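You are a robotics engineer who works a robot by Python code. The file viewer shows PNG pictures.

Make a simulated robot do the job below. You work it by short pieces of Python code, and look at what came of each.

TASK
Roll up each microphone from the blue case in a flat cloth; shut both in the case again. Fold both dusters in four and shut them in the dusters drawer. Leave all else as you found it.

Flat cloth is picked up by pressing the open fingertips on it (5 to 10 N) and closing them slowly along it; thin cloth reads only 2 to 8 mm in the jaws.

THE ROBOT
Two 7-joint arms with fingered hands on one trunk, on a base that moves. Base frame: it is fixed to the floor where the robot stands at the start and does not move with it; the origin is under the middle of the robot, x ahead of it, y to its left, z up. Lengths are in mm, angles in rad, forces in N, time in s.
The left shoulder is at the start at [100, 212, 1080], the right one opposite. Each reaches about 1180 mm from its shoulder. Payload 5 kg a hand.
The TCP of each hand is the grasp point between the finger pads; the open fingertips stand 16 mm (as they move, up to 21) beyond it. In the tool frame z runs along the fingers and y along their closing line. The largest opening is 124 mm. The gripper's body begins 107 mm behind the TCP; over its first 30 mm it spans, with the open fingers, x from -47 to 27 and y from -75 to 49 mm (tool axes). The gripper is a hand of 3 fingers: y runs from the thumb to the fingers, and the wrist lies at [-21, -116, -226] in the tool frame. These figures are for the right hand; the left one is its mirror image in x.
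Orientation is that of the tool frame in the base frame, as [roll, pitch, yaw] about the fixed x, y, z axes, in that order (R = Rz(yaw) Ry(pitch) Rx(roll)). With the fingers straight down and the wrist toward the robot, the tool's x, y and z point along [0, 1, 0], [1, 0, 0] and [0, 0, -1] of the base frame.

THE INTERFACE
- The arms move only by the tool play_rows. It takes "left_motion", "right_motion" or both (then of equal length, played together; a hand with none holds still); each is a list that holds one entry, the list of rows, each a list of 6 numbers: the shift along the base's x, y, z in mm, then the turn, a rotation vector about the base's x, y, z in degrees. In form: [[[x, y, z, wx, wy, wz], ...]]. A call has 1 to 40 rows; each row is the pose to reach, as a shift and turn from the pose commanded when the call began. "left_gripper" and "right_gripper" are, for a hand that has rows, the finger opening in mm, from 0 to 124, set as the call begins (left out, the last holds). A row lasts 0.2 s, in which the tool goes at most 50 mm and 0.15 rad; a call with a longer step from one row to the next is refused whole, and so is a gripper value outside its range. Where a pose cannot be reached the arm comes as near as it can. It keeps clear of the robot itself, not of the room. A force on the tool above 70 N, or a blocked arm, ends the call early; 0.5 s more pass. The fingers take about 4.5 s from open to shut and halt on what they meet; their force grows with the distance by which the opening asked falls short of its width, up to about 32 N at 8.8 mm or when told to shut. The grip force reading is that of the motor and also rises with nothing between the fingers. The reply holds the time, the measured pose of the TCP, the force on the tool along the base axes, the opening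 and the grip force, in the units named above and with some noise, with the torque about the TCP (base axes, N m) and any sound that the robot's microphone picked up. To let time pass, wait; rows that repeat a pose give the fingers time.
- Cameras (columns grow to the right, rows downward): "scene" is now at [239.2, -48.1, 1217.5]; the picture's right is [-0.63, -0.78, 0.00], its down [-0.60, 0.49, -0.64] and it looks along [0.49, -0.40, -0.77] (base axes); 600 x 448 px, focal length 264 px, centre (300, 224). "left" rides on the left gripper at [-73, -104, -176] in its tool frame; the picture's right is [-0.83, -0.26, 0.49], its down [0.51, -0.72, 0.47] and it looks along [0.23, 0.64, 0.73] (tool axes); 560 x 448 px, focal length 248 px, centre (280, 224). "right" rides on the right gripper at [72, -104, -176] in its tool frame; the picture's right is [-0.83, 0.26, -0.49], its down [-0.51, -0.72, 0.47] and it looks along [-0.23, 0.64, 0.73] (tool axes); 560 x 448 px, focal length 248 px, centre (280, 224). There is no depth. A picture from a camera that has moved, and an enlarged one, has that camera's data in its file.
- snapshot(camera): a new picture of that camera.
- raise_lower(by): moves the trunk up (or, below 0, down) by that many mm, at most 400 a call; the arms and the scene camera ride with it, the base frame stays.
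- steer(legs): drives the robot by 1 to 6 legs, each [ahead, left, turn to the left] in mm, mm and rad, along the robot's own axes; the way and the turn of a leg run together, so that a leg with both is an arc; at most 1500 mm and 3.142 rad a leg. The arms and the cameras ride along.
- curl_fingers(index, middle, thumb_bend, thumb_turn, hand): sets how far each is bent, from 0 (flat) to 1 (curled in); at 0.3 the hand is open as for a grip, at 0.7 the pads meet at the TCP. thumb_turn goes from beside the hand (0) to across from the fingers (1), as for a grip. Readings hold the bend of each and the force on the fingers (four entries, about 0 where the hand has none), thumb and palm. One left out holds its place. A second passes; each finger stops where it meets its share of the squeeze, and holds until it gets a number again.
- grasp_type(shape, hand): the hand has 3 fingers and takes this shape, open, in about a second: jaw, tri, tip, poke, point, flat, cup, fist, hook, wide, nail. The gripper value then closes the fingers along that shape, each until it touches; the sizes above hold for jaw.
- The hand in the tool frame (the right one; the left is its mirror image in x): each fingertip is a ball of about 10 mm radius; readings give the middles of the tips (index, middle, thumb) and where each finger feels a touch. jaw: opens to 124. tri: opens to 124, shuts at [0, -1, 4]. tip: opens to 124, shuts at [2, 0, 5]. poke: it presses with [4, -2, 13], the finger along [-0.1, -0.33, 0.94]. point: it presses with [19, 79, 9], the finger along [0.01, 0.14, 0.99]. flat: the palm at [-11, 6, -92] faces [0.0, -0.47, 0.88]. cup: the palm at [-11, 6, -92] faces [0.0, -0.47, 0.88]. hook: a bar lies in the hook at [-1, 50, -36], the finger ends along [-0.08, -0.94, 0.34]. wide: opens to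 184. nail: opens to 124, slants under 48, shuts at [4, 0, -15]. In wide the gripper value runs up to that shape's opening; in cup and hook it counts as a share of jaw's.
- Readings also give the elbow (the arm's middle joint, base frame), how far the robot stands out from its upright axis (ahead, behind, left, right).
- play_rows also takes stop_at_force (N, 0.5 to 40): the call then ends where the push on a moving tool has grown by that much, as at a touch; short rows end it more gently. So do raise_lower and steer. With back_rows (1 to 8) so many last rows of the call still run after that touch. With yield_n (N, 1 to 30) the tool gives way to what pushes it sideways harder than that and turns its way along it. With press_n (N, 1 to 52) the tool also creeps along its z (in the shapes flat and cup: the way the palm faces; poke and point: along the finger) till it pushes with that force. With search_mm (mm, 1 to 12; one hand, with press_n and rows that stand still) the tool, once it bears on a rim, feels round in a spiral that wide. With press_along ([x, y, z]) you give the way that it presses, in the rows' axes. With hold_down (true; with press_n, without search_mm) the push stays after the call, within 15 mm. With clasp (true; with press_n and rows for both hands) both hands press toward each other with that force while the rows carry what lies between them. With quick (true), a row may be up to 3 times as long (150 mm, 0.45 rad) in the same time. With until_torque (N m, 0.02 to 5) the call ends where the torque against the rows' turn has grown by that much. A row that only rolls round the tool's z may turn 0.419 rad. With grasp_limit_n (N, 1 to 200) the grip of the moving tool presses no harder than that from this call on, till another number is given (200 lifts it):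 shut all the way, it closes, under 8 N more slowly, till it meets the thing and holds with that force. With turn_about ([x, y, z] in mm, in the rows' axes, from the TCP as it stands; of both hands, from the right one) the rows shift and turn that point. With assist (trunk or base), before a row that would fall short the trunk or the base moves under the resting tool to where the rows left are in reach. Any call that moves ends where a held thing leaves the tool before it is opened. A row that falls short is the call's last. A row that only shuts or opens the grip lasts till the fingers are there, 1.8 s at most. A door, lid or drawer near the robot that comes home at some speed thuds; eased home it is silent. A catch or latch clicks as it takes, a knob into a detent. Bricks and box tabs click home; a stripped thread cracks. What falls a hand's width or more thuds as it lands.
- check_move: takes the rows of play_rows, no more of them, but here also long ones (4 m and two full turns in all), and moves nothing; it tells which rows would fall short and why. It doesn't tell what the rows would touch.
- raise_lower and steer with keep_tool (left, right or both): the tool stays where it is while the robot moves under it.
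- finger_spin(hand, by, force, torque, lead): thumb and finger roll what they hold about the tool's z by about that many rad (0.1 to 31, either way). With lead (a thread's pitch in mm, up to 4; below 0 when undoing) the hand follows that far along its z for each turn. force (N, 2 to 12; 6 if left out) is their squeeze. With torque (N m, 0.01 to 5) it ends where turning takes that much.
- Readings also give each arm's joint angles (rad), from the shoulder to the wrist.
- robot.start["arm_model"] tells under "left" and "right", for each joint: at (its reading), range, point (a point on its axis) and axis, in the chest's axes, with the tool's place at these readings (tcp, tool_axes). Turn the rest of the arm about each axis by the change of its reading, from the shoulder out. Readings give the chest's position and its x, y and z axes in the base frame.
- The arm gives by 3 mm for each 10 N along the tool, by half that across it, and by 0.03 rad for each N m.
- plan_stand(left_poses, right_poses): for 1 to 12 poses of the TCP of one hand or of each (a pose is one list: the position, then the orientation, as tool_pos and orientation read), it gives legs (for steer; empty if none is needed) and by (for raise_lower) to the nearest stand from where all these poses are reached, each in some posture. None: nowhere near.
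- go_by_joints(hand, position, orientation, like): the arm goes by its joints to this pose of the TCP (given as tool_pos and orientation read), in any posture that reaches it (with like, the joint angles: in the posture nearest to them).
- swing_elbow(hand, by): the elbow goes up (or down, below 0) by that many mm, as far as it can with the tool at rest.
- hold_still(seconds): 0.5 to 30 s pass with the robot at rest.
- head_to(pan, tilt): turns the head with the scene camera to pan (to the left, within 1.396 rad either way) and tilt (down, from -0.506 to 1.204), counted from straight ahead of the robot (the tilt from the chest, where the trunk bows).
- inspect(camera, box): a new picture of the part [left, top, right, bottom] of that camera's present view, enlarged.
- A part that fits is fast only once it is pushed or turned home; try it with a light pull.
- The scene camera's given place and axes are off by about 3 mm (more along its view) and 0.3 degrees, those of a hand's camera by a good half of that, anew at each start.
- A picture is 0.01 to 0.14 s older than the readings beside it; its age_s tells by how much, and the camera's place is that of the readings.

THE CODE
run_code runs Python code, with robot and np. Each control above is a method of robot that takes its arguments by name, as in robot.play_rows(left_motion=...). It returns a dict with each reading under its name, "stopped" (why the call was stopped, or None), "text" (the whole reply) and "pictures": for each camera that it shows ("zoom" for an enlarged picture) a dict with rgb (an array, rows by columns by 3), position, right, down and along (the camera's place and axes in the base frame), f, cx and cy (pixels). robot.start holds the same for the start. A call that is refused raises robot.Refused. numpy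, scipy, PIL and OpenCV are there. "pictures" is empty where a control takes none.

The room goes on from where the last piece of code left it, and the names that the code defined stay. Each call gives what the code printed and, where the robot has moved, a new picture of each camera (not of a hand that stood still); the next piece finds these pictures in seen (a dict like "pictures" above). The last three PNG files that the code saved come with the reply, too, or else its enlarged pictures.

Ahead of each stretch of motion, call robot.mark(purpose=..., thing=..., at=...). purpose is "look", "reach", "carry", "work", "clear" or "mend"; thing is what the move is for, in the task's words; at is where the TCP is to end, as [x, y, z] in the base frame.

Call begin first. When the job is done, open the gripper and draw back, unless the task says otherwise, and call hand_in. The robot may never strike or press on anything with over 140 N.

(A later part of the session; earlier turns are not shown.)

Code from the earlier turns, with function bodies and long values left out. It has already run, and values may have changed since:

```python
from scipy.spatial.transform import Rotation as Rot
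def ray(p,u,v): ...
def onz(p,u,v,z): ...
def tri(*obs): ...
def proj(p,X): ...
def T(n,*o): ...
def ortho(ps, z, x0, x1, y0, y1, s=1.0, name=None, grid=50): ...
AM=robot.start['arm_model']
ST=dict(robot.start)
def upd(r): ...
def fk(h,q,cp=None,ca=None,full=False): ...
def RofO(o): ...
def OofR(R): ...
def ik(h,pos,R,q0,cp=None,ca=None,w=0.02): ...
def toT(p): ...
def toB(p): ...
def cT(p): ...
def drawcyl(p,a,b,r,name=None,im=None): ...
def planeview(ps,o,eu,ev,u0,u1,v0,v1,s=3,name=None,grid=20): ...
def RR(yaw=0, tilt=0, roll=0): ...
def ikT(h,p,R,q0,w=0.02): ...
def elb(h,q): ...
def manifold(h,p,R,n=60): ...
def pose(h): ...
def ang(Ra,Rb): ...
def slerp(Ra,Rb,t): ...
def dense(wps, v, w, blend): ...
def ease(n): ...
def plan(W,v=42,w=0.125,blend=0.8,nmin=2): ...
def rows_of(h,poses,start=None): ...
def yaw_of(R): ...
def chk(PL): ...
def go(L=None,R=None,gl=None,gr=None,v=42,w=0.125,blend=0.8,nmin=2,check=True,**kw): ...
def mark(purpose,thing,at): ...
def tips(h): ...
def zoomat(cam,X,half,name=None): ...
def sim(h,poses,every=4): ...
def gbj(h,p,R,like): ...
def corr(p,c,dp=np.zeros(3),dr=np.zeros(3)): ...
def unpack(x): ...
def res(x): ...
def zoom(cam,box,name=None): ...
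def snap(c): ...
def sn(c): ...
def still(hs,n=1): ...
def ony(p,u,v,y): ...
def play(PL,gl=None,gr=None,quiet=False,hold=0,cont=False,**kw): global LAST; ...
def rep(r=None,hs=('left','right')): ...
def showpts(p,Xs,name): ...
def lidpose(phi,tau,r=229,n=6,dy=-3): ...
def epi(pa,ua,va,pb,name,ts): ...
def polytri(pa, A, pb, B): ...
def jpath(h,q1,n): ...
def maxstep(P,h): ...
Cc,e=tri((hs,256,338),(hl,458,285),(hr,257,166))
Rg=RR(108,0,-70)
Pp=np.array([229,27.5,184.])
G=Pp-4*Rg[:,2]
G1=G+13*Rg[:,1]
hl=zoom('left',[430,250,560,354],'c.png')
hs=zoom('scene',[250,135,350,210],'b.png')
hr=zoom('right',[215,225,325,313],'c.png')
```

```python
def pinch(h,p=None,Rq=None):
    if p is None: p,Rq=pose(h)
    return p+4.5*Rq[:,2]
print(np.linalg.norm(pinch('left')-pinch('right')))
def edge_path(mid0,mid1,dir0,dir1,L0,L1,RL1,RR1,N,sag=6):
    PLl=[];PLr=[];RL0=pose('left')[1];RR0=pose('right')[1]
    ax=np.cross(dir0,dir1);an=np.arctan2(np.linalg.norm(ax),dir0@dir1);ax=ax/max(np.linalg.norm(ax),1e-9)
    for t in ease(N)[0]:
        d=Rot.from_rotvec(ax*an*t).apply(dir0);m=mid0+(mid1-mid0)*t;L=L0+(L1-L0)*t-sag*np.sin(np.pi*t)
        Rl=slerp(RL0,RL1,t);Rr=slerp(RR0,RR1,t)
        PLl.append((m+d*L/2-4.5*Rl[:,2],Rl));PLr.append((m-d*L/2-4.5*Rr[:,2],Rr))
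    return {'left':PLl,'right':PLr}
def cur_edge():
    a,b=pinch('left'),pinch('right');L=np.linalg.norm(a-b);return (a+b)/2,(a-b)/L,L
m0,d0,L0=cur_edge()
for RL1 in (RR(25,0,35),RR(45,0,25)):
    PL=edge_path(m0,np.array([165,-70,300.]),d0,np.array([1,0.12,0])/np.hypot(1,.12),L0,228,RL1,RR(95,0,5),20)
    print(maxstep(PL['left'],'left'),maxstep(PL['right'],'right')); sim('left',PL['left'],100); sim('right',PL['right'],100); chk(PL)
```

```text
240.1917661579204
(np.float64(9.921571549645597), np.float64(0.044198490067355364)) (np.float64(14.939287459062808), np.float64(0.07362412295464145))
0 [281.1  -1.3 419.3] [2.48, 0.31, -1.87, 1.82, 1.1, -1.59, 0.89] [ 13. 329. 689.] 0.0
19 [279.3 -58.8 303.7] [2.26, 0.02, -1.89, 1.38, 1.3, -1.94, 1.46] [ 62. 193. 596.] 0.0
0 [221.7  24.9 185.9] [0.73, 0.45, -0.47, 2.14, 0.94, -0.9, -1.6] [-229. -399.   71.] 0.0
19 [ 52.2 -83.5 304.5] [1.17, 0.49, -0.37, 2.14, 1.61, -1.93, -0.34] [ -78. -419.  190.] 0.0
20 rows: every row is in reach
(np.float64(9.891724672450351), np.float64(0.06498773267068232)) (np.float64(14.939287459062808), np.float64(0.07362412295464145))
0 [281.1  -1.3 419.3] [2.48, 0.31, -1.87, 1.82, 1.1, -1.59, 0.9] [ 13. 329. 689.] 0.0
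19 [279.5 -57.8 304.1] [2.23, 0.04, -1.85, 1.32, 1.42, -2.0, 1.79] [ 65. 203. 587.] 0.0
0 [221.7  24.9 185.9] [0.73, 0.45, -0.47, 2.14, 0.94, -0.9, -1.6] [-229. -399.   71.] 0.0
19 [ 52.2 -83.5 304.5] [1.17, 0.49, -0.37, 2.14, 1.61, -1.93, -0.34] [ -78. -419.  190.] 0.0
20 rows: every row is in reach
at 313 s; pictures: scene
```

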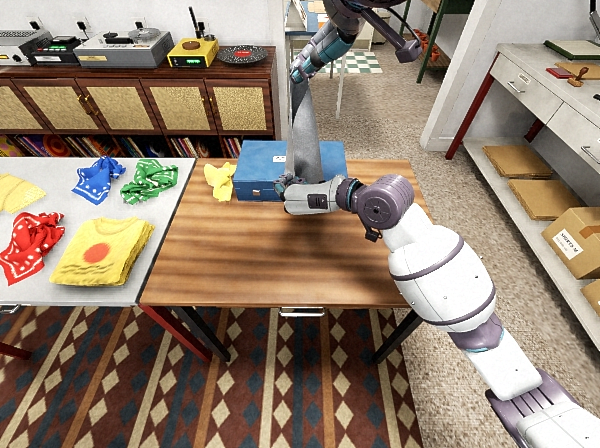

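```python
PL=edge_path(m0,np.array([165,-40,295.]),d0,np.array([1,0.12,0])/np.hypot(1,.12),L0,228,RR(8,0,27),RR(90,10,0),20)
sim('left',PL['left'],100); sim('right',PL['right'],100)
if chk(PL):
    mark('work','white duster',PL['right'][-1][0])
    play(PL); upd(robot.hold_still(seconds=1.5))
    hs=zoom('scene',[210,60,450,330],'a.png')
```

```text
0 [281.1  -0.9 419.3] [2.48, 0.31, -1.87, 1.82, 1.09, -1.58, 0.89] [ 13. 331. 689.] 0.0
19 [278.5 -28.4 299. ] [2.28, 0.22, -1.87, 1.67, 1.17, -1.71, 1.38] [ 54. 287. 608.] 0.0
0 [221.7  25.3 185.8] [0.73, 0.45, -0.47, 2.14, 0.94, -0.89, -1.6] [-230. -399.   71.] 0.0
19 [ 51.8 -54.4 299.4] [1.06, 0.48, -0.3, 2.22, 1.53, -1.76, -0.35] [-110. -416.  156.] 0.0
20 rows: every row is in reach
L p [279.2 -27.9 298.8] z^ [-0.06, 0.45, -0.89] yaw 8 F [ 0.   0.5 -0.1] w 0.0 g 20.0 elb [ 54. 289. 608.] q [2.29, 0.22, -1.87, 1.67, 1.17, -1.71, 1.38]
R p [ 52.4 -54.9 299.3] z^ [-0.0, 0.17, -0.99] yaw 90 F [0.2 0.2 0.5] w 0.0 g 20.1 elb [-110. -450.  180.] q [1.1, 0.56, -0.37, 2.22, 1.57, -1.67, -0.34]
at 322 s; pictures: scene, right, left, a.png
```

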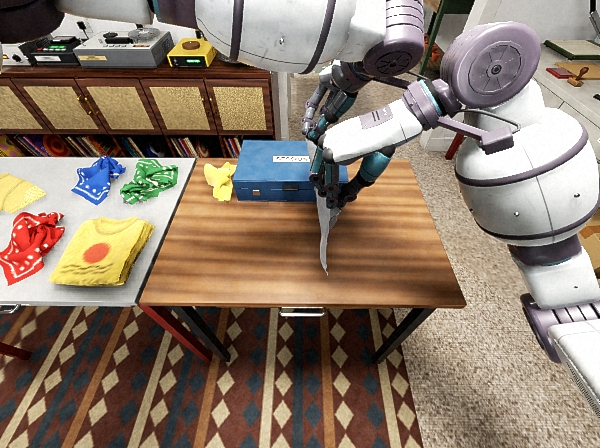

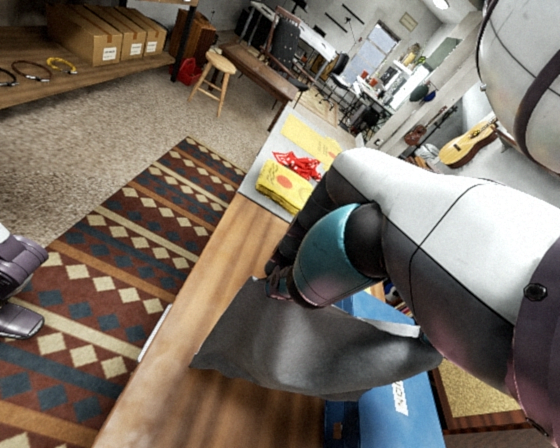

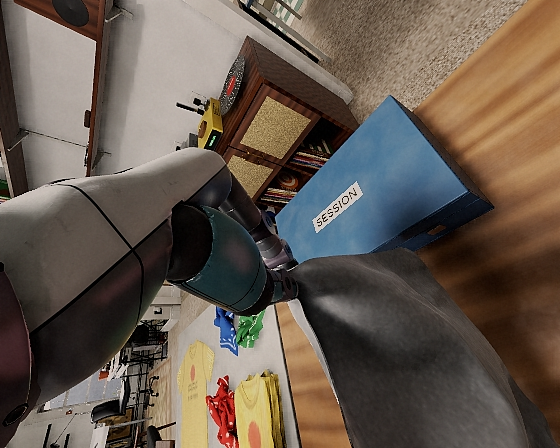

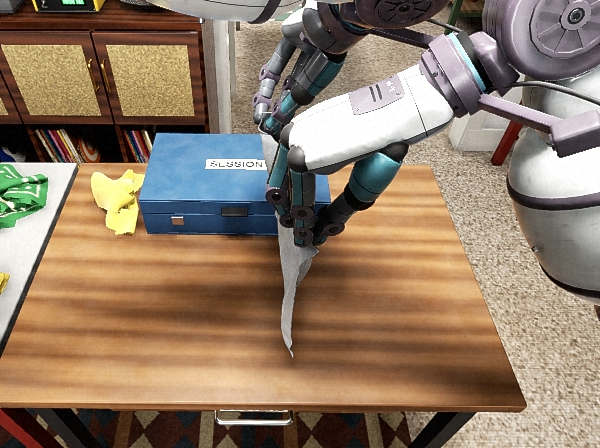

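```python
hr=zoom('right',[170,230,450,448],'a.png'); hs=zoom('scene',[280,170,390,290],'b.png'); hl=zoom('left',[270,210,560,448],'c.png')
def onx(p,u,v,x):
    o,d=ray(p,u,v); return o+d*(x-o[0])/d[0]
```

```text
at 325 s; pictures: a.png, b.png, c.png
```

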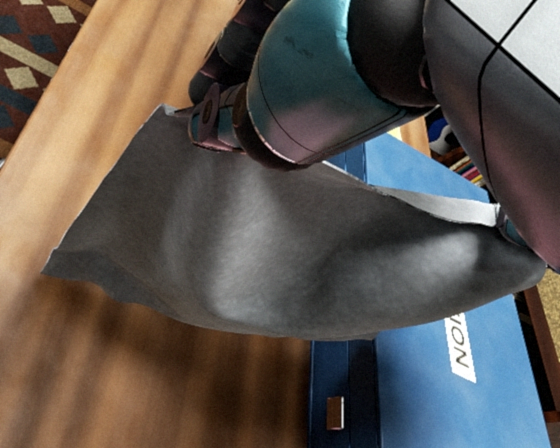

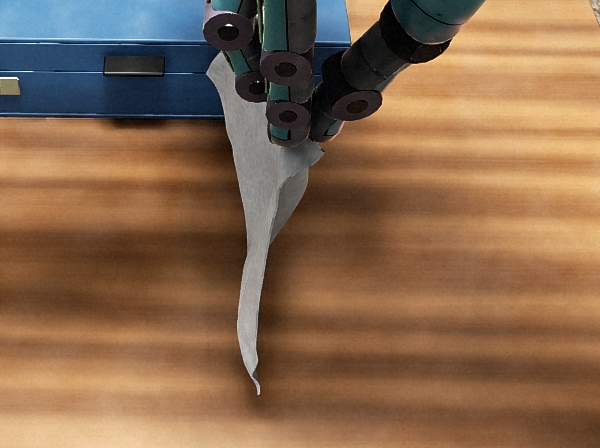

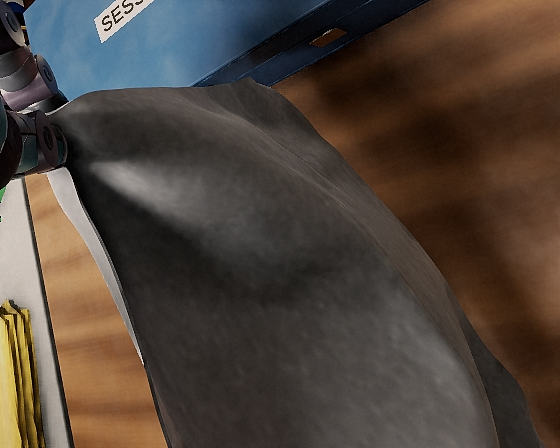

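```python
print('B',tri((hs,259,395),(hr,41,272)),'far',tri((hr,378,335),(hl,250,78)))
def both(pts,RL,RRt,dL=(114,0),**kw):
    # pts: midpoints of the pinched edge; dL: half edge toward the left hand
    h=np.array([dL[0],dL[1],0.]); RL=RL if isinstance(RL,list) else [RL]*len(pts); RRt=RRt if isinstance(RRt,list) else [RRt]*len(pts)
    return {'left':[(np.array(m)+h-4.5*a[:,2],a) for m,a in zip(pts,RL)],'right':[(np.array(m)-h-4.5*a[:,2],a) for m,a in zip(pts,RRt)]}
W=both([[152,-52,262],[148,-85,235],[146,-235,135]],[RR(8,0,26),RR(6,0,25),RR(2,0,20)],RR(90,8,0),dL=(114,0))
PL=plan(W,v=17,blend=1); sim('left',PL['left'],6); sim('right',PL['right'],6); ok=chk(PL)
```

```text
B (array([ 60.2, -56.3,  32.7]), array([0.3, 0.3])) far (array([318.6, -38.2, 117.5]), array([4.9, 4.9]))
0 [277.8 -30.1 295.9] [2.28, 0.22, -1.87, 1.67, 1.17, -1.71, 1.39] [ 55. 287. 606.] 0.0
6 [262.1 -97.9 231.8] [2.2, 0.1, -1.88, 1.63, 1.12, -1.67, 1.48] [ 69. 234. 567.] 0.0
12 [ 260.8 -181.1  176.2] [2.11, -0.04, -1.9, 1.48, 1.07, -1.6, 1.5] [ 73. 164. 525.] 0.0
17 [ 260.1 -236.5  139.2] [2.05, -0.14, -1.91, 1.36, 1.04, -1.55, 1.5] [ 68. 117. 494.] 0.0
0 [ 50.6 -54.3 295.6] [1.09, 0.56, -0.37, 2.23, 1.56, -1.67, -0.35] [-112. -450.  178.] 0.0
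6 [  33.8 -101.   229.2] [0.91, 0.66, -0.31, 2.26, 1.55, -1.63, -0.49] [-184. -493.  156.] 0.0
12 [  32.7 -181.8  175.4] [0.71, 0.78, -0.17, 2.21, 1.6, -1.59, -0.72] [-263. -539.  156.] 0.0
17 [  32.  -235.6  139.5] [0.58, 0.83, -0.07, 2.15, 1.64, -1.58, -0.87] [-308. -558.  162.] 0.0
18 rows: every row is in reach
at 328 s; pictures: scene
```

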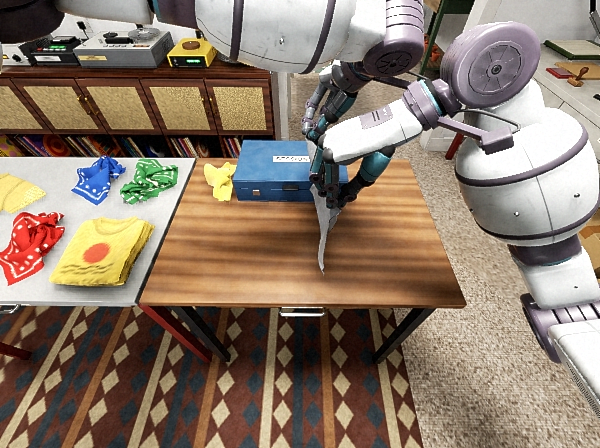

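```python
W=both([[150,-50,270],[146,-85,240],[146,-235,140]],[RR(8,0,26),RR(6,0,25),RR(2,0,20)],RR(90,8,0),dL=(115,0))
PL=plan(W,v=16,blend=1)
mark('work','white duster',PL['right'][-1][0])
play(PL)
hs=zoom('scene',[300,170,480,320],'a.png'); ortho([hs],4,-20,360,-380,0,2.0,'b.png',grid=20)
```

```text
L p [ 260.6 -236.1  144.4] z^ [-0.02, 0.34, -0.94] yaw 2 F [-0.2  0.8 -0.1] w 0.0 g 19.4 elb [ 66. 135. 409.] q [1.84, -0.1, -1.65, 1.36, 0.78, -1.74, 1.36]
R p [  31.1 -235.3  144.8] z^ [-0.0, 0.14, -0.99] yaw 90 F [ 0.5 -0.1  0.3] w 0.0 g 19.8 elb [-307. -562.  165.] q [0.58, 0.84, -0.07, 2.15, 1.65, -1.57, -0.86]
at 332 s; pictures: scene, right, left, a.png, b.png
```

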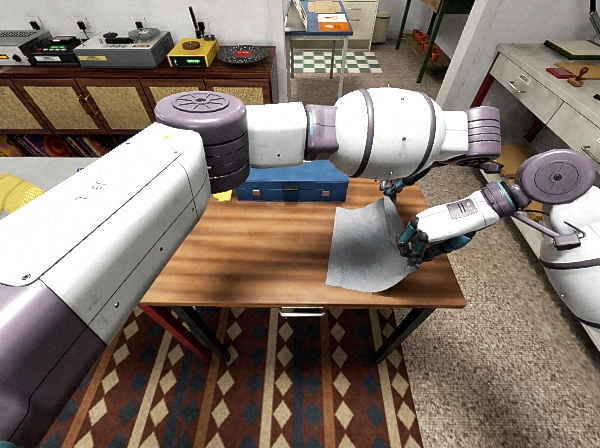

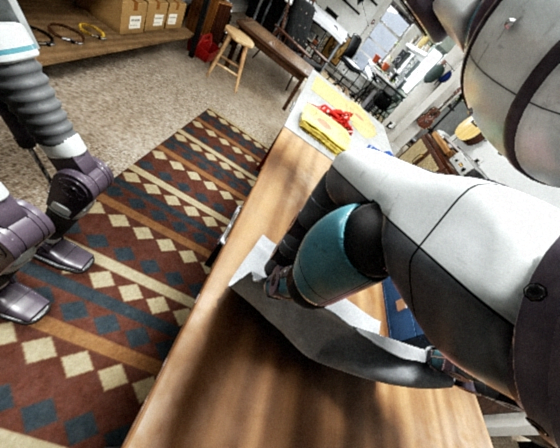

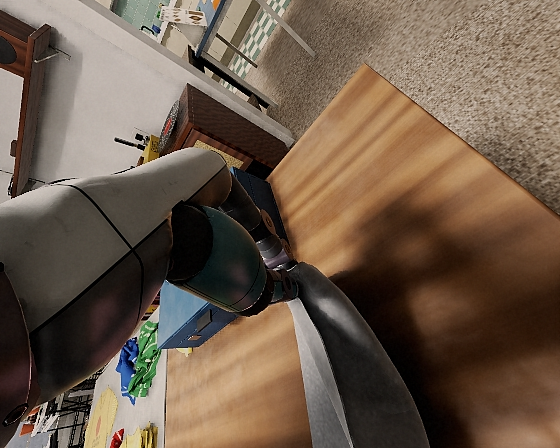

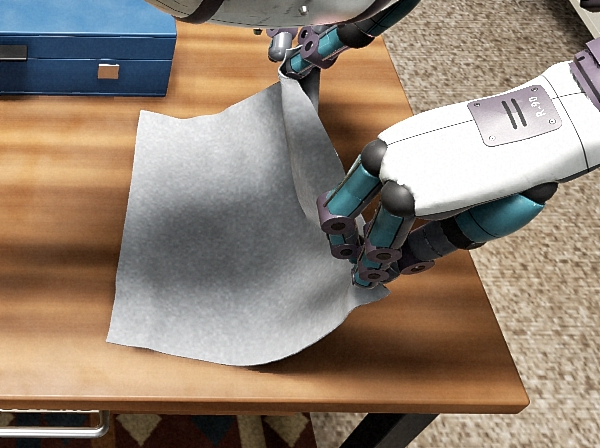

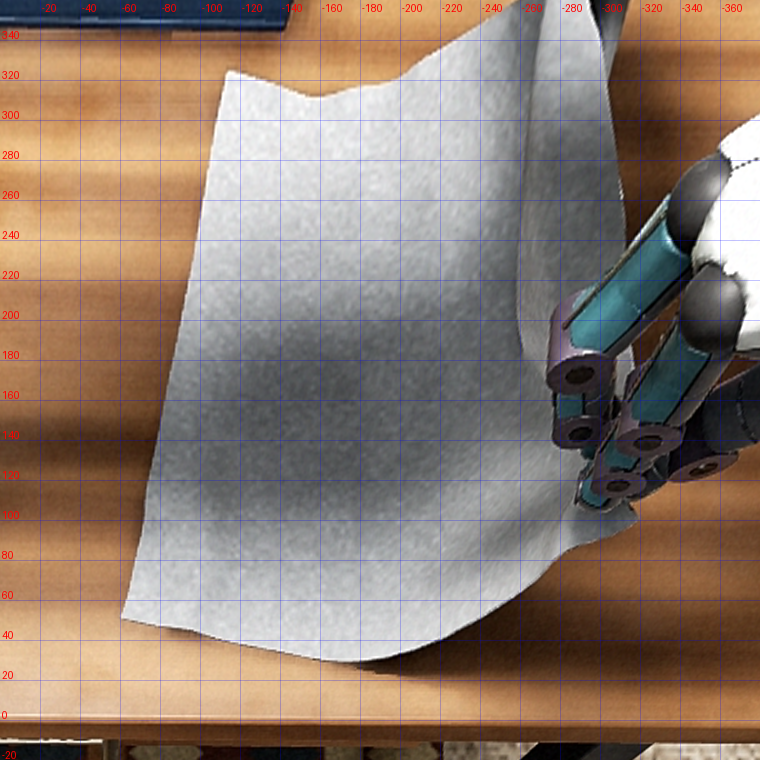

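```python
W=both([[148,-300,110],[150,-375,88]],RR(2,0,18),RR(90,8,0),dL=(116,3))
PL=plan(W,v=14,blend=1); sim('left',PL['left'],100); sim('right',PL['right'],100)
if chk(PL):
    mark('work','white duster',PL['right'][-1][0])
    play(PL)
    hs=zoom('scene',[320,170,500,320],'a.png'); ortho([hs],4,-20,360,-440,-60,2.0,'b.png',grid=20)
```

```text
0 [ 260.8 -239.2  142.9] [1.84, -0.11, -1.65, 1.35, 0.77, -1.73, 1.36] [ 66. 132. 408.] 0.0
12 [ 266.  -373.4   92.3] [1.69, -0.39, -1.57, 0.93, 0.59, -1.62, 1.26] [ 11.   2. 355.] 0.08
0 [  31.1 -238.5  143.4] [0.58, 0.84, -0.07, 2.15, 1.65, -1.58, -0.87] [-309. -562.  166.] 0.0
12 [  34.  -378.6   92.5] [0.39, 0.92, 0.13, 1.94, 1.74, -1.63, -1.2] [-369. -591.  190.] 0.0
13 rows: left hand would fall short: row 13 (row 13: joint 2 at its end (1 is at the shoulder); short by 4.0 mm and 0.0 rad; the last pose is in reach with the trunk moved by -50.0 mm; with assist the robot looks for a place from which the rows are in reach)
left fingertips at the last pose, as now bent (base frame): [[762.0, -780.0, 887.0], [762.0, -758.0, 894.0], [747.0, -772.0, 890.0]]
right fingertips at the last pose, as now bent (base frame): [[523.0, -749.0, 890.0], [542.0, -751.0, 891.0], [529.0, -763.0, 889.0]]
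at 335 s; pictures: scene
```

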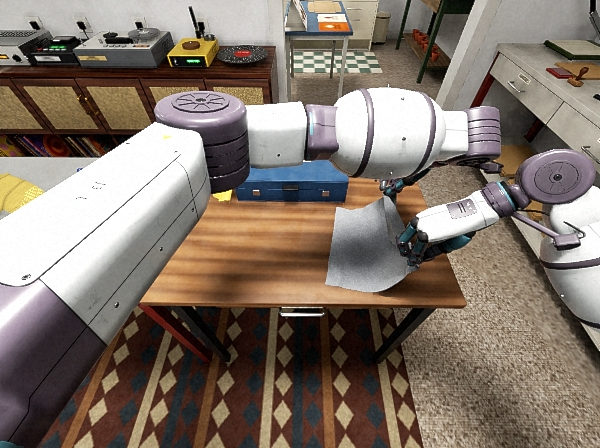

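```python
W=both([[146,-300,112],[146,-368,92]],RR(0,0,13),RR(90,8,0),dL=(115.5,10))
PL=plan(W,v=14,blend=1); sim('left',PL['left'],100); sim('right',PL['right'],100)
if chk(PL):
    mark('work','white duster',PL['right'][-1][0])
    play(PL)
    hs=zoom('scene',[320,170,500,320],'a.png'); ortho([hs],4,-20,360,-440,-60,2.0,'b.png',grid=20)
```

```text
0 [ 260.6 -238.8  143. ] [1.84, -0.1, -1.65, 1.36, 0.77, -1.73, 1.36] [ 66. 134. 408.] 0.0
12 [ 261.5 -359.    96.4] [1.76, -0.32, -1.65, 1.06, 0.72, -1.55, 1.36] [ 32.  36. 377.] 0.0
0 [  31.1 -238.6  143.6] [0.58, 0.84, -0.07, 2.15, 1.65, -1.58, -0.87] [-309. -562.  166.] 0.0
12 [  30.5 -378.6   96.5] [0.38, 0.92, 0.15, 1.95, 1.74, -1.63, -1.2] [-371. -592.  191.] 0.0
13 rows: every row is in reach
L p [ 261.7 -359.3   96.4] z^ [0.0, 0.22, -0.97] yaw -0 F [-0.3  0.6 -0.1] w 0.0 g 20.2 elb [ 29.  36. 363.] q [1.72, -0.31, -1.6, 1.06, 0.66, -1.57, 1.33]
R p [  31.1 -378.6   96. ] z^ [0.0, 0.14, -0.99] yaw 90 F [0.3 0.2 0.2] w 0.0 g 19.8 elb [-372. -592.  192.] q [0.38, 0.92, 0.14, 1.95, 1.74, -1.62, -1.2]
at 341 s; pictures: scene, right, left, a.png, b.png
```

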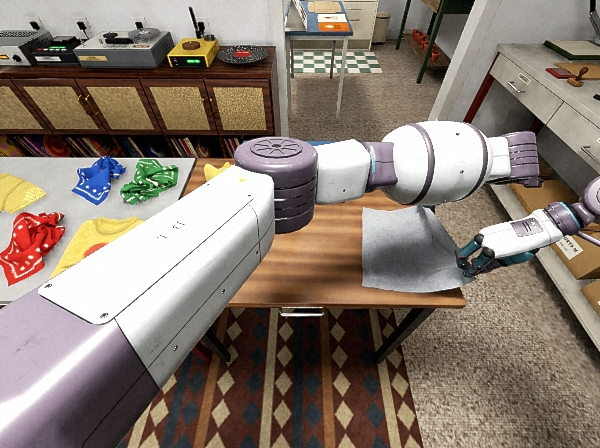

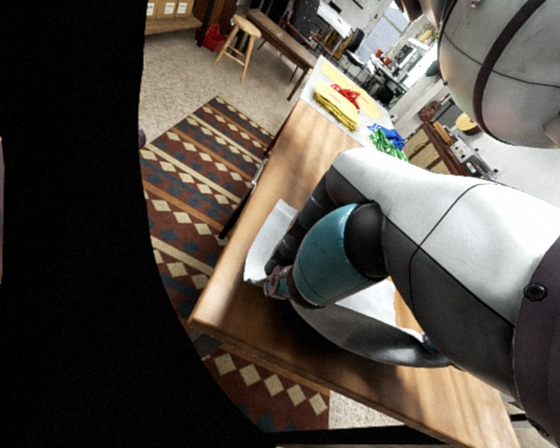

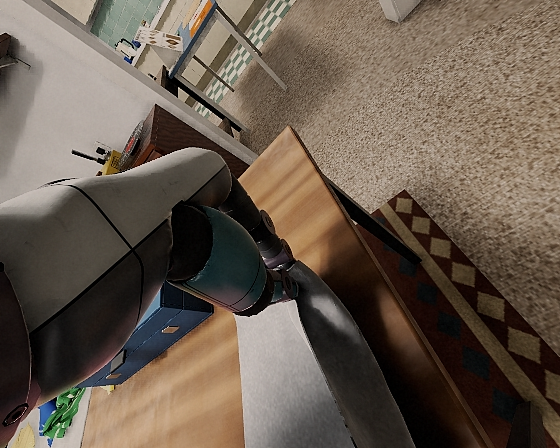

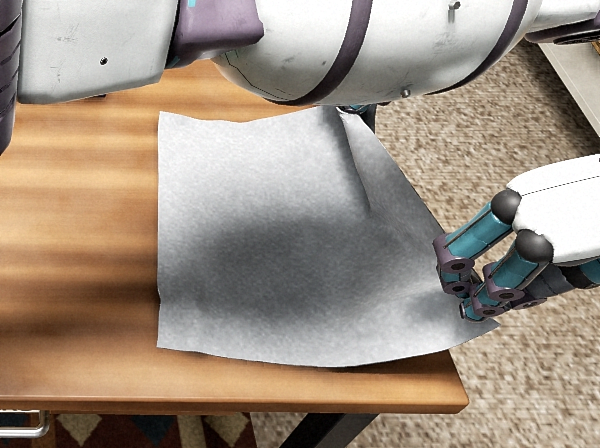

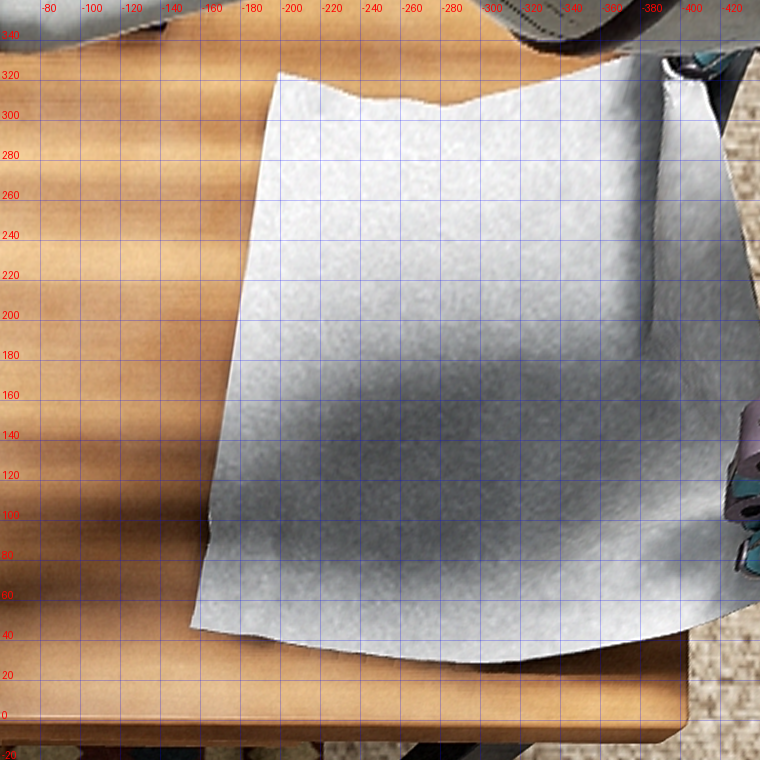

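```python
def edgeW(specs):
    # specs: (mid, angle deg of right->left direction, length, RL, RR)
    W={'left':[],'right':[]}
    for m,a,L,Rl,Rr in specs:
        h=np.array([np.cos(np.radians(a)),np.sin(np.radians(a)),0])*L/2
        W['left'].append((np.array(m)+h-4.5*Rl[:,2]+[0,0,1.5],Rl)); W['right'].append((np.array(m)-h-4.5*Rr[:,2]-[0,0,1.5],Rr))
    return W
W=edgeW([([152,-335,112],-2,233,RR(0,0,13),RR(88,5,5)),([161,-280,112],-8,234,RR(-3,0,12),RR(84,0,8)),([169,-228,84],-9,235,RR(-7,0,10),RR(81,-5,10)),([174.5,-196,42],-9,235,RR(-9,0,10),RR(81,-8,10))])
PL=plan(W,v=13,blend=1); sim('left',PL['left'],100); sim('right',PL['right'],100)
if chk(PL):
    mark('work','white duster',PL['right'][-1][0])
    play(PL)
    hs=zoom('scene',[320,170,480,310],'a.png'); hr=zoom('right',[130,180,450,436],'b.png'); hl=zoom('left',[230,220,515,448],'c.png')
```

```text
0 [ 262.3 -357.7   98.2] [1.73, -0.31, -1.6, 1.07, 0.66, -1.57, 1.33] [ 30.  39. 364.] 0.0
20 [ 290.4 -215.2   47.9] [1.69, 0.05, -1.63, 1.41, 0.62, -1.4, 1.26] [ 57. 208. 335.] 0.0
0 [  31.4 -375.8   97.1] [0.38, 0.92, 0.14, 1.95, 1.74, -1.62, -1.19] [-370. -592.  192.] 0.0
20 [  59.3 -177.1   44.9] [0.75, 0.7, -0.42, 2.03, 1.29, -1.65, -0.58] [-242. -505.  135.] 0.0
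21 rows: every row is in reach
L p [ 289.5 -215.1   47.3] z^ [0.02, 0.17, -0.99] yaw -9 F [-0.3  0.6  0. ] w 0.0 g 20.1 elb [ 55. 209. 330.] q [1.67, 0.06, -1.61, 1.41, 0.61, -1.41, 1.26]
R p [  58.4 -177.2   45.1] z^ [-0.19, -0.11, -0.98] yaw 81 F [-0.2 -0.1  0. ] w 0.0 g 20.3 elb [-241. -510.  140.] q [0.76, 0.72, -0.44, 2.03, 1.3, -1.64, -0.58]
at 349 s; pictures: scene, right, left, a.png, b.png, c.png
```

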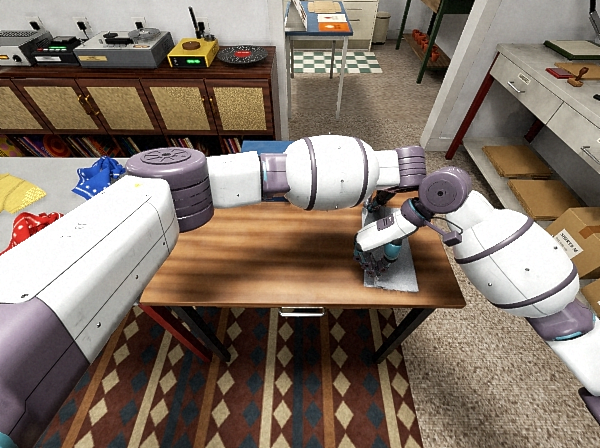

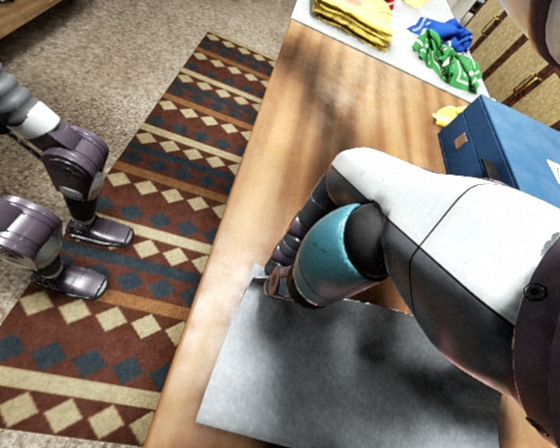

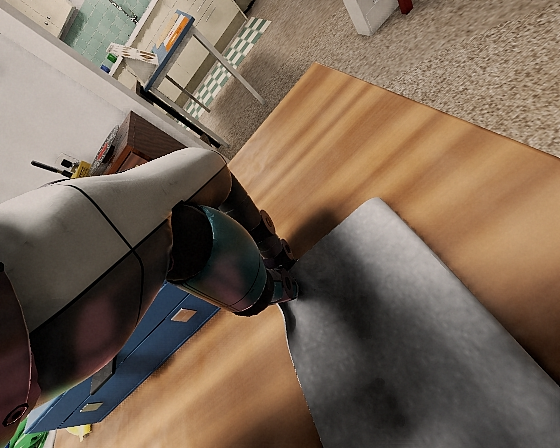

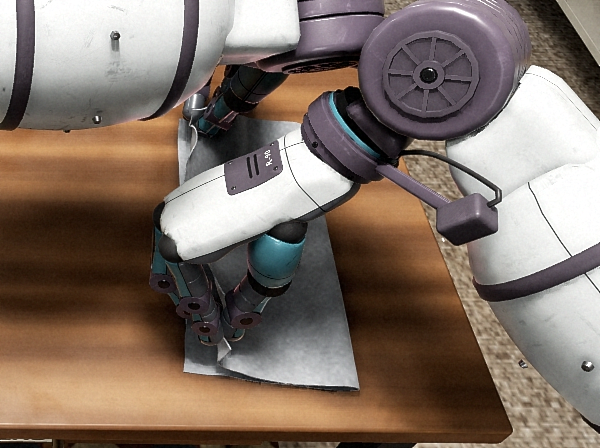

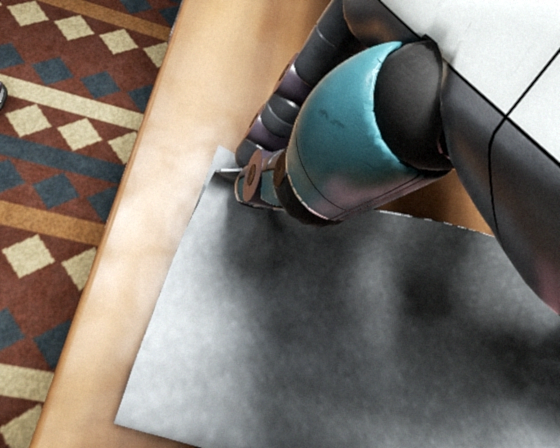

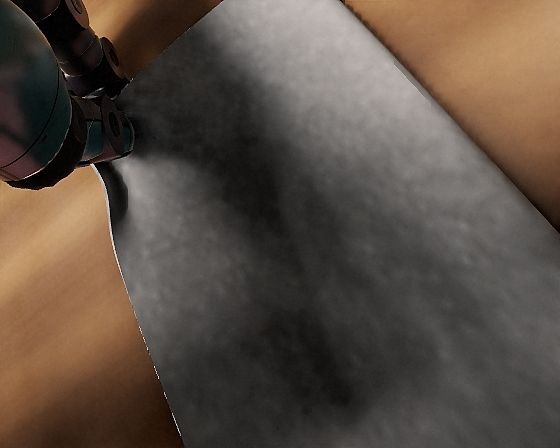

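```python
hs2=zoom('scene',[345,190,440,300],'a.png')
print('lower B',onz(hs,183,372,4),onz(hr,218,146,4)); print('top C tip',tri((hs,218,362),(hr,215,171)))
print('fold near',onz(hs,360,390,6),onz(hr,115,424,6),'fold far',onz(snap('left'),376,198,6))
print('edge',polytri(hl,[(108,215),(122,275),(145,345),(170,410)],hr,np.array([(380,211),(440,221),(497,236)])))
ortho([hs2],5,0,360,-360,-120,2.2,'b.png',grid=20);ortho([hl,hr],12,0,360,-360,-120,2.2,'c.png',grid=20)
```

```text
lower B [  46.1 -158.8    4. ] [  42.9 -156.4    4. ]
top C tip (array([  40.7, -180. ,   31.5]), array([0.2, 0.2]))
fold near [  30.2 -295.2    6. ] [  26.7 -289.3    6. ] fold far [ 309.6 -316.1    6. ]
edge [[ 290.5 -144.   -47.1    9.4]
 [ 244.5 -162.5   -2.1    2.2]
 [ 213.3 -168.7   13.     0.1]
 [ 191.6 -168.9   13.8    0.1]]
at 352 s; pictures: a.png, b.png, c.png
```

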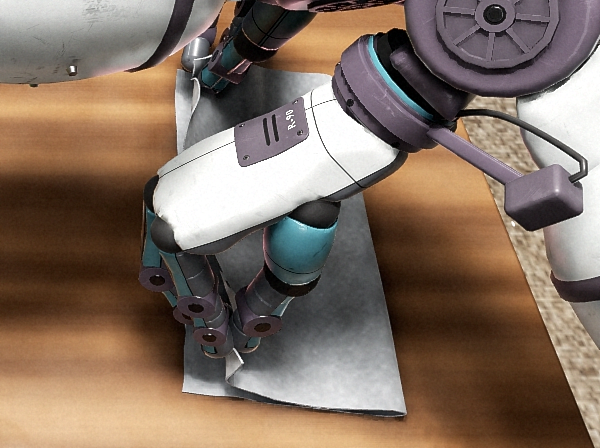

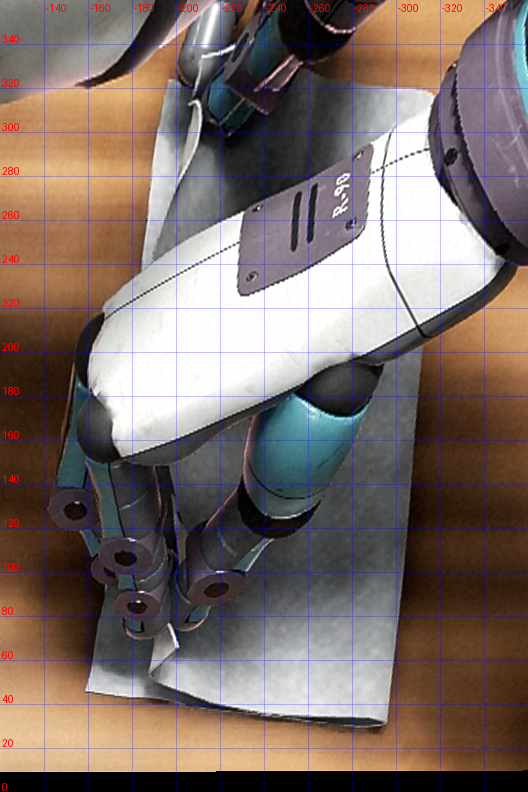

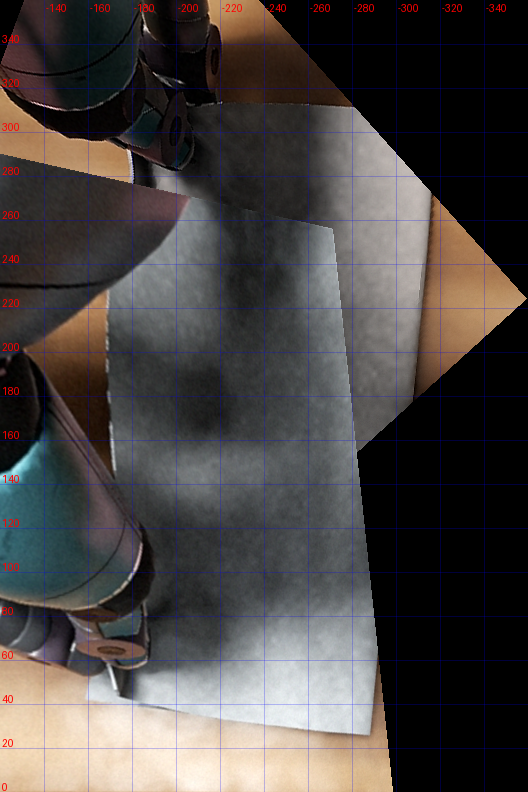

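```python
RLf=RR(-9,-10,10); RRf=RR(81,-14,8)
mark('work','white duster',[62,-179,21])
go(L=[([292,-219,25],RLf)],R=[([62,-179,22],RRf)],v=7)
mark('clear','white duster',[60,-150,75])
pl,pr=pose('left'),pose('right')
ts=np.linspace(0,1,6)[1:]
play({'left':[(pl[0]+np.array([9,0,2])*t,pl[1]) for t in ts],'right':[(pr[0]+np.array([0,9,2])*t,pr[1]) for t in ts]},gl=26,gr=26,quiet=True,cont=True)
go(L=[(pl[0]+[22,-2,14],RLf),(pl[0]+[24,-4,75],RLf)],R=[(pr[0]+[0,24,12],RRf),(pr[0]+[0,36,70],RR(81,-8,4))],v=14,cont=True)
hs2=zoom('scene',[345,190,440,300],'a.png'); hl=zoom('left',[230,200,540,448],'c.png'); hr=zoom('right',[160,220,445,448],'b.png')
```

```text
L p [ 292.4 -219.3   25.6] z^ [-0.14, 0.2, -0.97] yaw -9 F [-0.2  0.7  0. ] w 0.0 g 19.8 elb [ 52. 183. 326.] q [1.66, 0.0, -1.58, 1.26, 0.77, -1.4, 1.11]
R p [  62.6 -178.6   22.2] z^ [-0.18, -0.22, -0.96] yaw 81 F [-0.1  0.2  0.7] w 0.0 g 20.4 elb [-231. -505.  140.] q [0.78, 0.71, -0.51, 2.02, 1.19, -1.66, -0.56]
L p [ 316.9 -223.8  101.2] z^ [-0.15, 0.2, -0.97] yaw -9 F [-0.1  0.6 -0.1] w 26.6 g 0.0 elb [ 63. 174. 366.] q [1.74, -0.02, -1.52, 1.23, 0.84, -1.45, 1.04]
R p [  63.1 -142.3   92. ] z^ [-0.08, -0.13, -0.99] yaw 81 F [ 0.  -0.1  0.2] w 27.6 g 0.1 elb [-216. -495.  140.] q [0.82, 0.68, -0.45, 2.14, 1.24, -1.66, -0.5]
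at 358 s; pictures: scene, right, left, a.png, c.png, b.png
```

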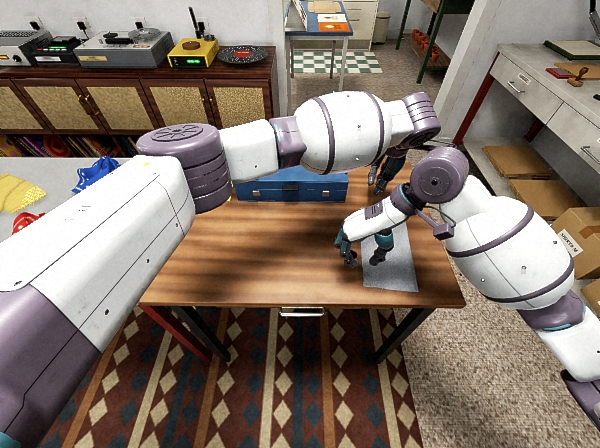

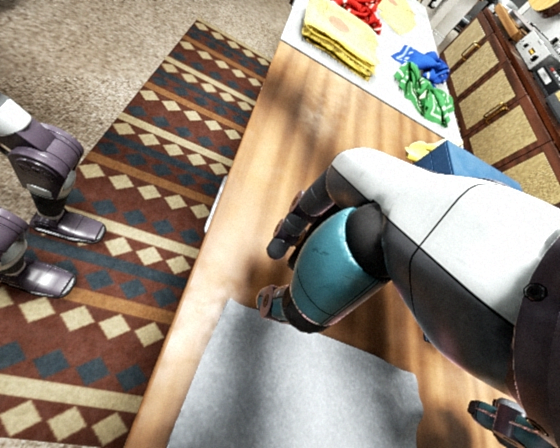

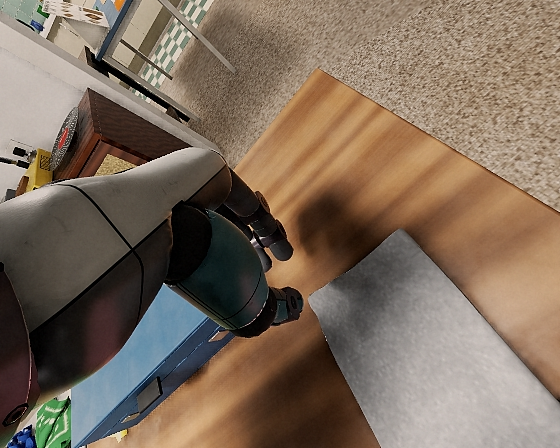

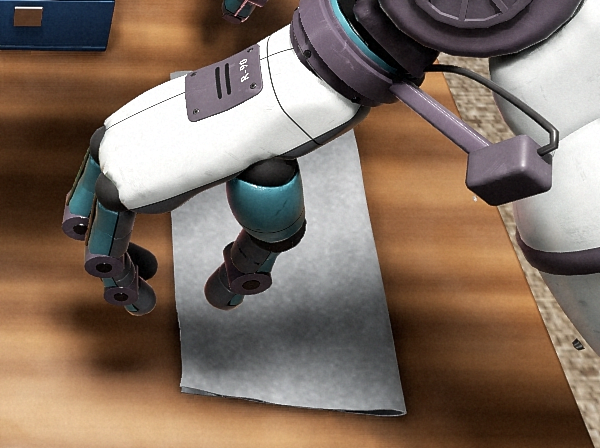

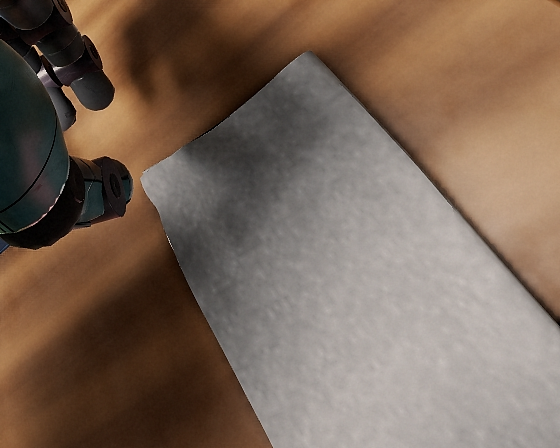

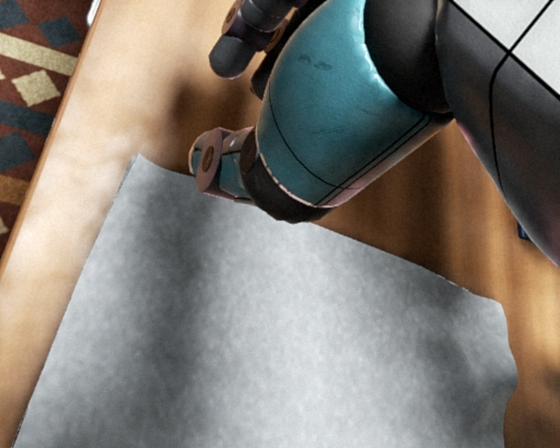

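```python
def simq(h,poses,q=None,show=True):
    q=np.array(ST[h+'_joint angles'] if q is None else q); lo,hi=np.array(AM[h]['range']).T; mm=9;em=0
    for p,Rq in poses:
        q,e=ikT(h,p,Rq,q); mm=min(mm,np.min(np.minimum(q-lo,hi-q))); em=max(em,e)
    if show: print(h,np.array(p).round(),np.round(q,2).tolist(),elb(h,q).round(),'margin %.2f err %.3f'%(mm,em))
    return q
def seg(wps,n=10):
    return [(np.array(a,float)*(1-t)+np.array(b,float)*t,slerp(Ra,Rb,t)) for (a,Ra),(b,Rb) in zip(wps,wps[1:]) for t in np.linspace(0,1,n+1)[1:]]
for T0 in (70,58):
    q=simq('left',seg([pose('left'),([220,-40,190],RR(-5,20,-10)),([10,-70,70],RR(0,55,-25)),([-16,-175,10],RR(0,T0,-28))]))
    q=simq('left',seg([([-16,-175,10],RR(0,T0,-28)),([107,-175,120],RR(0,20,-28)),([225,-175,25],RR(0,-25,-28))]),q)
    q=simq('right',seg([pose('right'),([18,-224,17],RR(90)),([-10,-260,70],RR(50,30,10)),([-16,-275,10],RR(0,T0,28))]))
    q=simq('right',seg([([-16,-275,10],RR(0,T0,28)),([107,-275,120],RR(0,20,28)),([225,-275,25],RR(0,-25,28))]),q)
```

```text
left [ -16. -175.   10.] [1.03, 0.38, -1.93, 1.88, -1.46, -1.5, 2.02] [-146.  363.   99.] margin 0.18 err 0.000
left [ 225. -175.   25.] [1.41, 0.33, -1.3, 1.58, 0.96, -1.17, 1.43] [ -7. 341. 236.] margin 0.30 err 0.000
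right [ -16. -275.   10.] [-0.08, -0.14, 0.56, 1.96, 2.16, -1.05, -1.72] [-599. -161.   43.] margin 0.26 err 0.000
right [ 225. -275.   25.] [0.77, 0.38, 0.05, 1.67, 0.77, -1.76, 0.38] [-209. -386.   75.] margin 0.21 err 0.000
left [ -16. -175.   10.] [1.03, 0.4, -1.88, 1.99, -1.25, -1.45, 1.98] [-147.  374.  103.] margin 0.18 err 0.000
left [ 225. -175.   25.] [1.41, 0.33, -1.3, 1.58, 0.95, -1.18, 1.42] [ -7. 341. 236.] margin 0.30 err 0.000
right [ -16. -275.   10.] [-0.15, -0.06, 0.5, 2.08, 1.98, -0.86, -1.46] [-628. -195.   56.] margin 0.31 err 0.000
right [ 225. -275.   25.] [0.77, 0.39, 0.04, 1.67, 0.78, -1.75, 0.39] [-209. -388.   76.] margin 0.20 err 0.000
at 358 s; pictures: none, as the robot has not moved
```

```python
mark('reach','white duster',[88,-229,20])
PL=plan({'left':[([270,-90,170],RR(-8,10,0)),([130,20,170],RR(-5,35,-18)),([-10,-20,90],RR(0,55,-26))],'right':[([80,-215,75],RR(82.4)),([88,-229,50],RR(82.4)),([88,-229,23],RR(82.4))]},v=40,blend=1.5)
if chk(PL):
    play(PL,gl=46,gr=70)
    pr=pose('right')
    play({'right':[(pr[0]+[0,0,-3],RR(82.4))]*4},press_n=3)
    hs2=zoom('scene',[335,190,455,320],'a.png'); ortho([hs2],5,-40,360,-360,-120,2.0,'b.png',grid=20)
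```

```text
15 rows: every row is in reach
L p [-10.3 -19.6  89.7] z^ [0.74, -0.43, -0.52] yaw -0 F [ 0.3  0.3 -0.1] w 43.9 g 0.0 elb [-193.  532.  183.] q [1.06, 0.79, -1.82, 2.35, -1.21, -1.36, 1.94]
R p [  88.3 -229.2   22.9] z^ [-0.0, 0.0, -1.0] yaw 82 F [-0.2  0.1  0.4] w 67.4 g 0.0 elb [-293. -535.  143.] q [0.62, 0.78, -0.28, 1.99, 1.35, -1.45, -0.87]
R p [  87.4 -229.2   16.1] z^ [-0.0, 0.0, -1.0] yaw 83 F [-0.1 -0.1  0.3] w 67.4 g 0.1 elb [-294. -534.  141.] q [0.61, 0.77, -0.29, 1.98, 1.35, -1.45, -0.89]
at 362 s; pictures: scene, right, left, a.png, b.png
```

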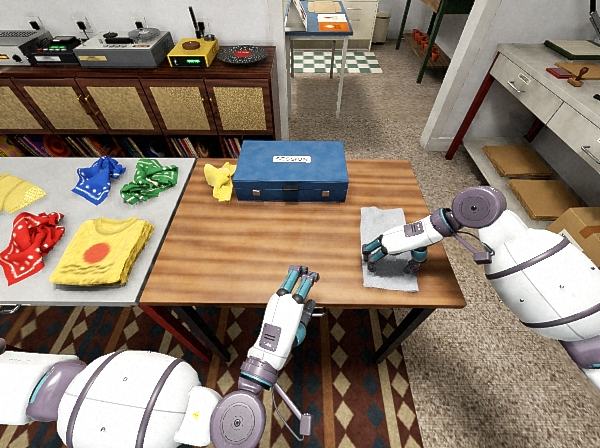

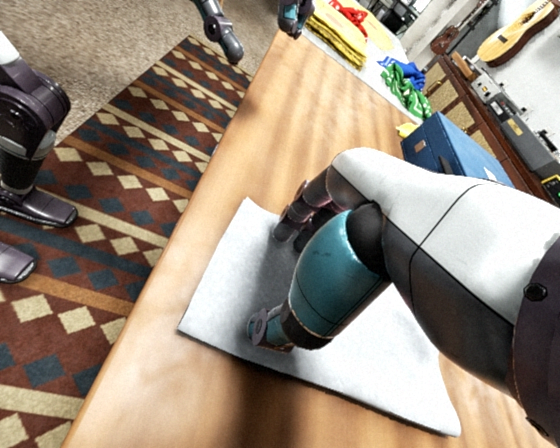

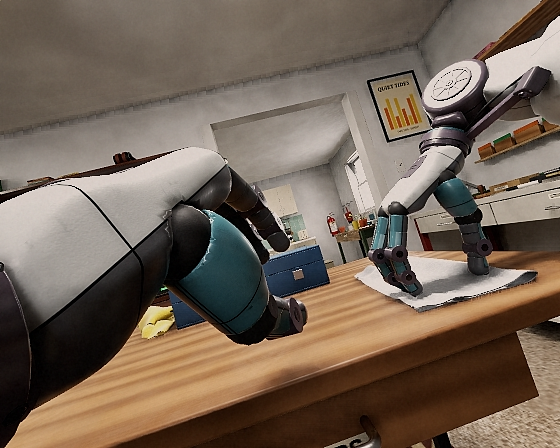

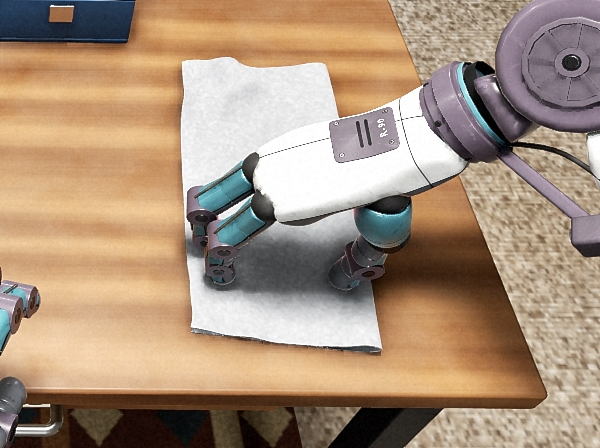

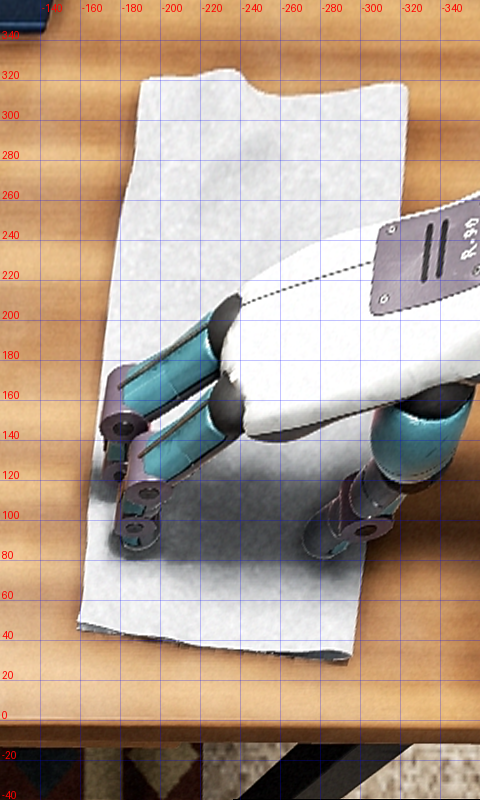

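```python
mark('work','white duster',[18,-224,15])
pr=pose('right')
play({'right':[(pr[0]+[0,0,-1],RR(82.4))]*3},press_n=3.5,quiet=True)
pr=pose('right')
play(plan({'right':[([63,-227.5,pr[0][2]],RR(85))]},v=7),press_n=3.5)
hs2=zoom('scene',[335,200,455,330],'a.png'); ortho([hs2],5,-40,360,-360,-120,2.0,'b.png',grid=20)
```

```text
R p [  63.6 -226.9   15.1] z^ [-0.0, -0.0, -1.0] yaw 85 F [1.1 0.  2.7] w 69.4 g 0.0 elb [-310. -543.  145.] q [0.57, 0.8, -0.28, 2.03, 1.36, -1.44, -0.9]
at 365 s; pictures: scene, right, a.png, b.png
```

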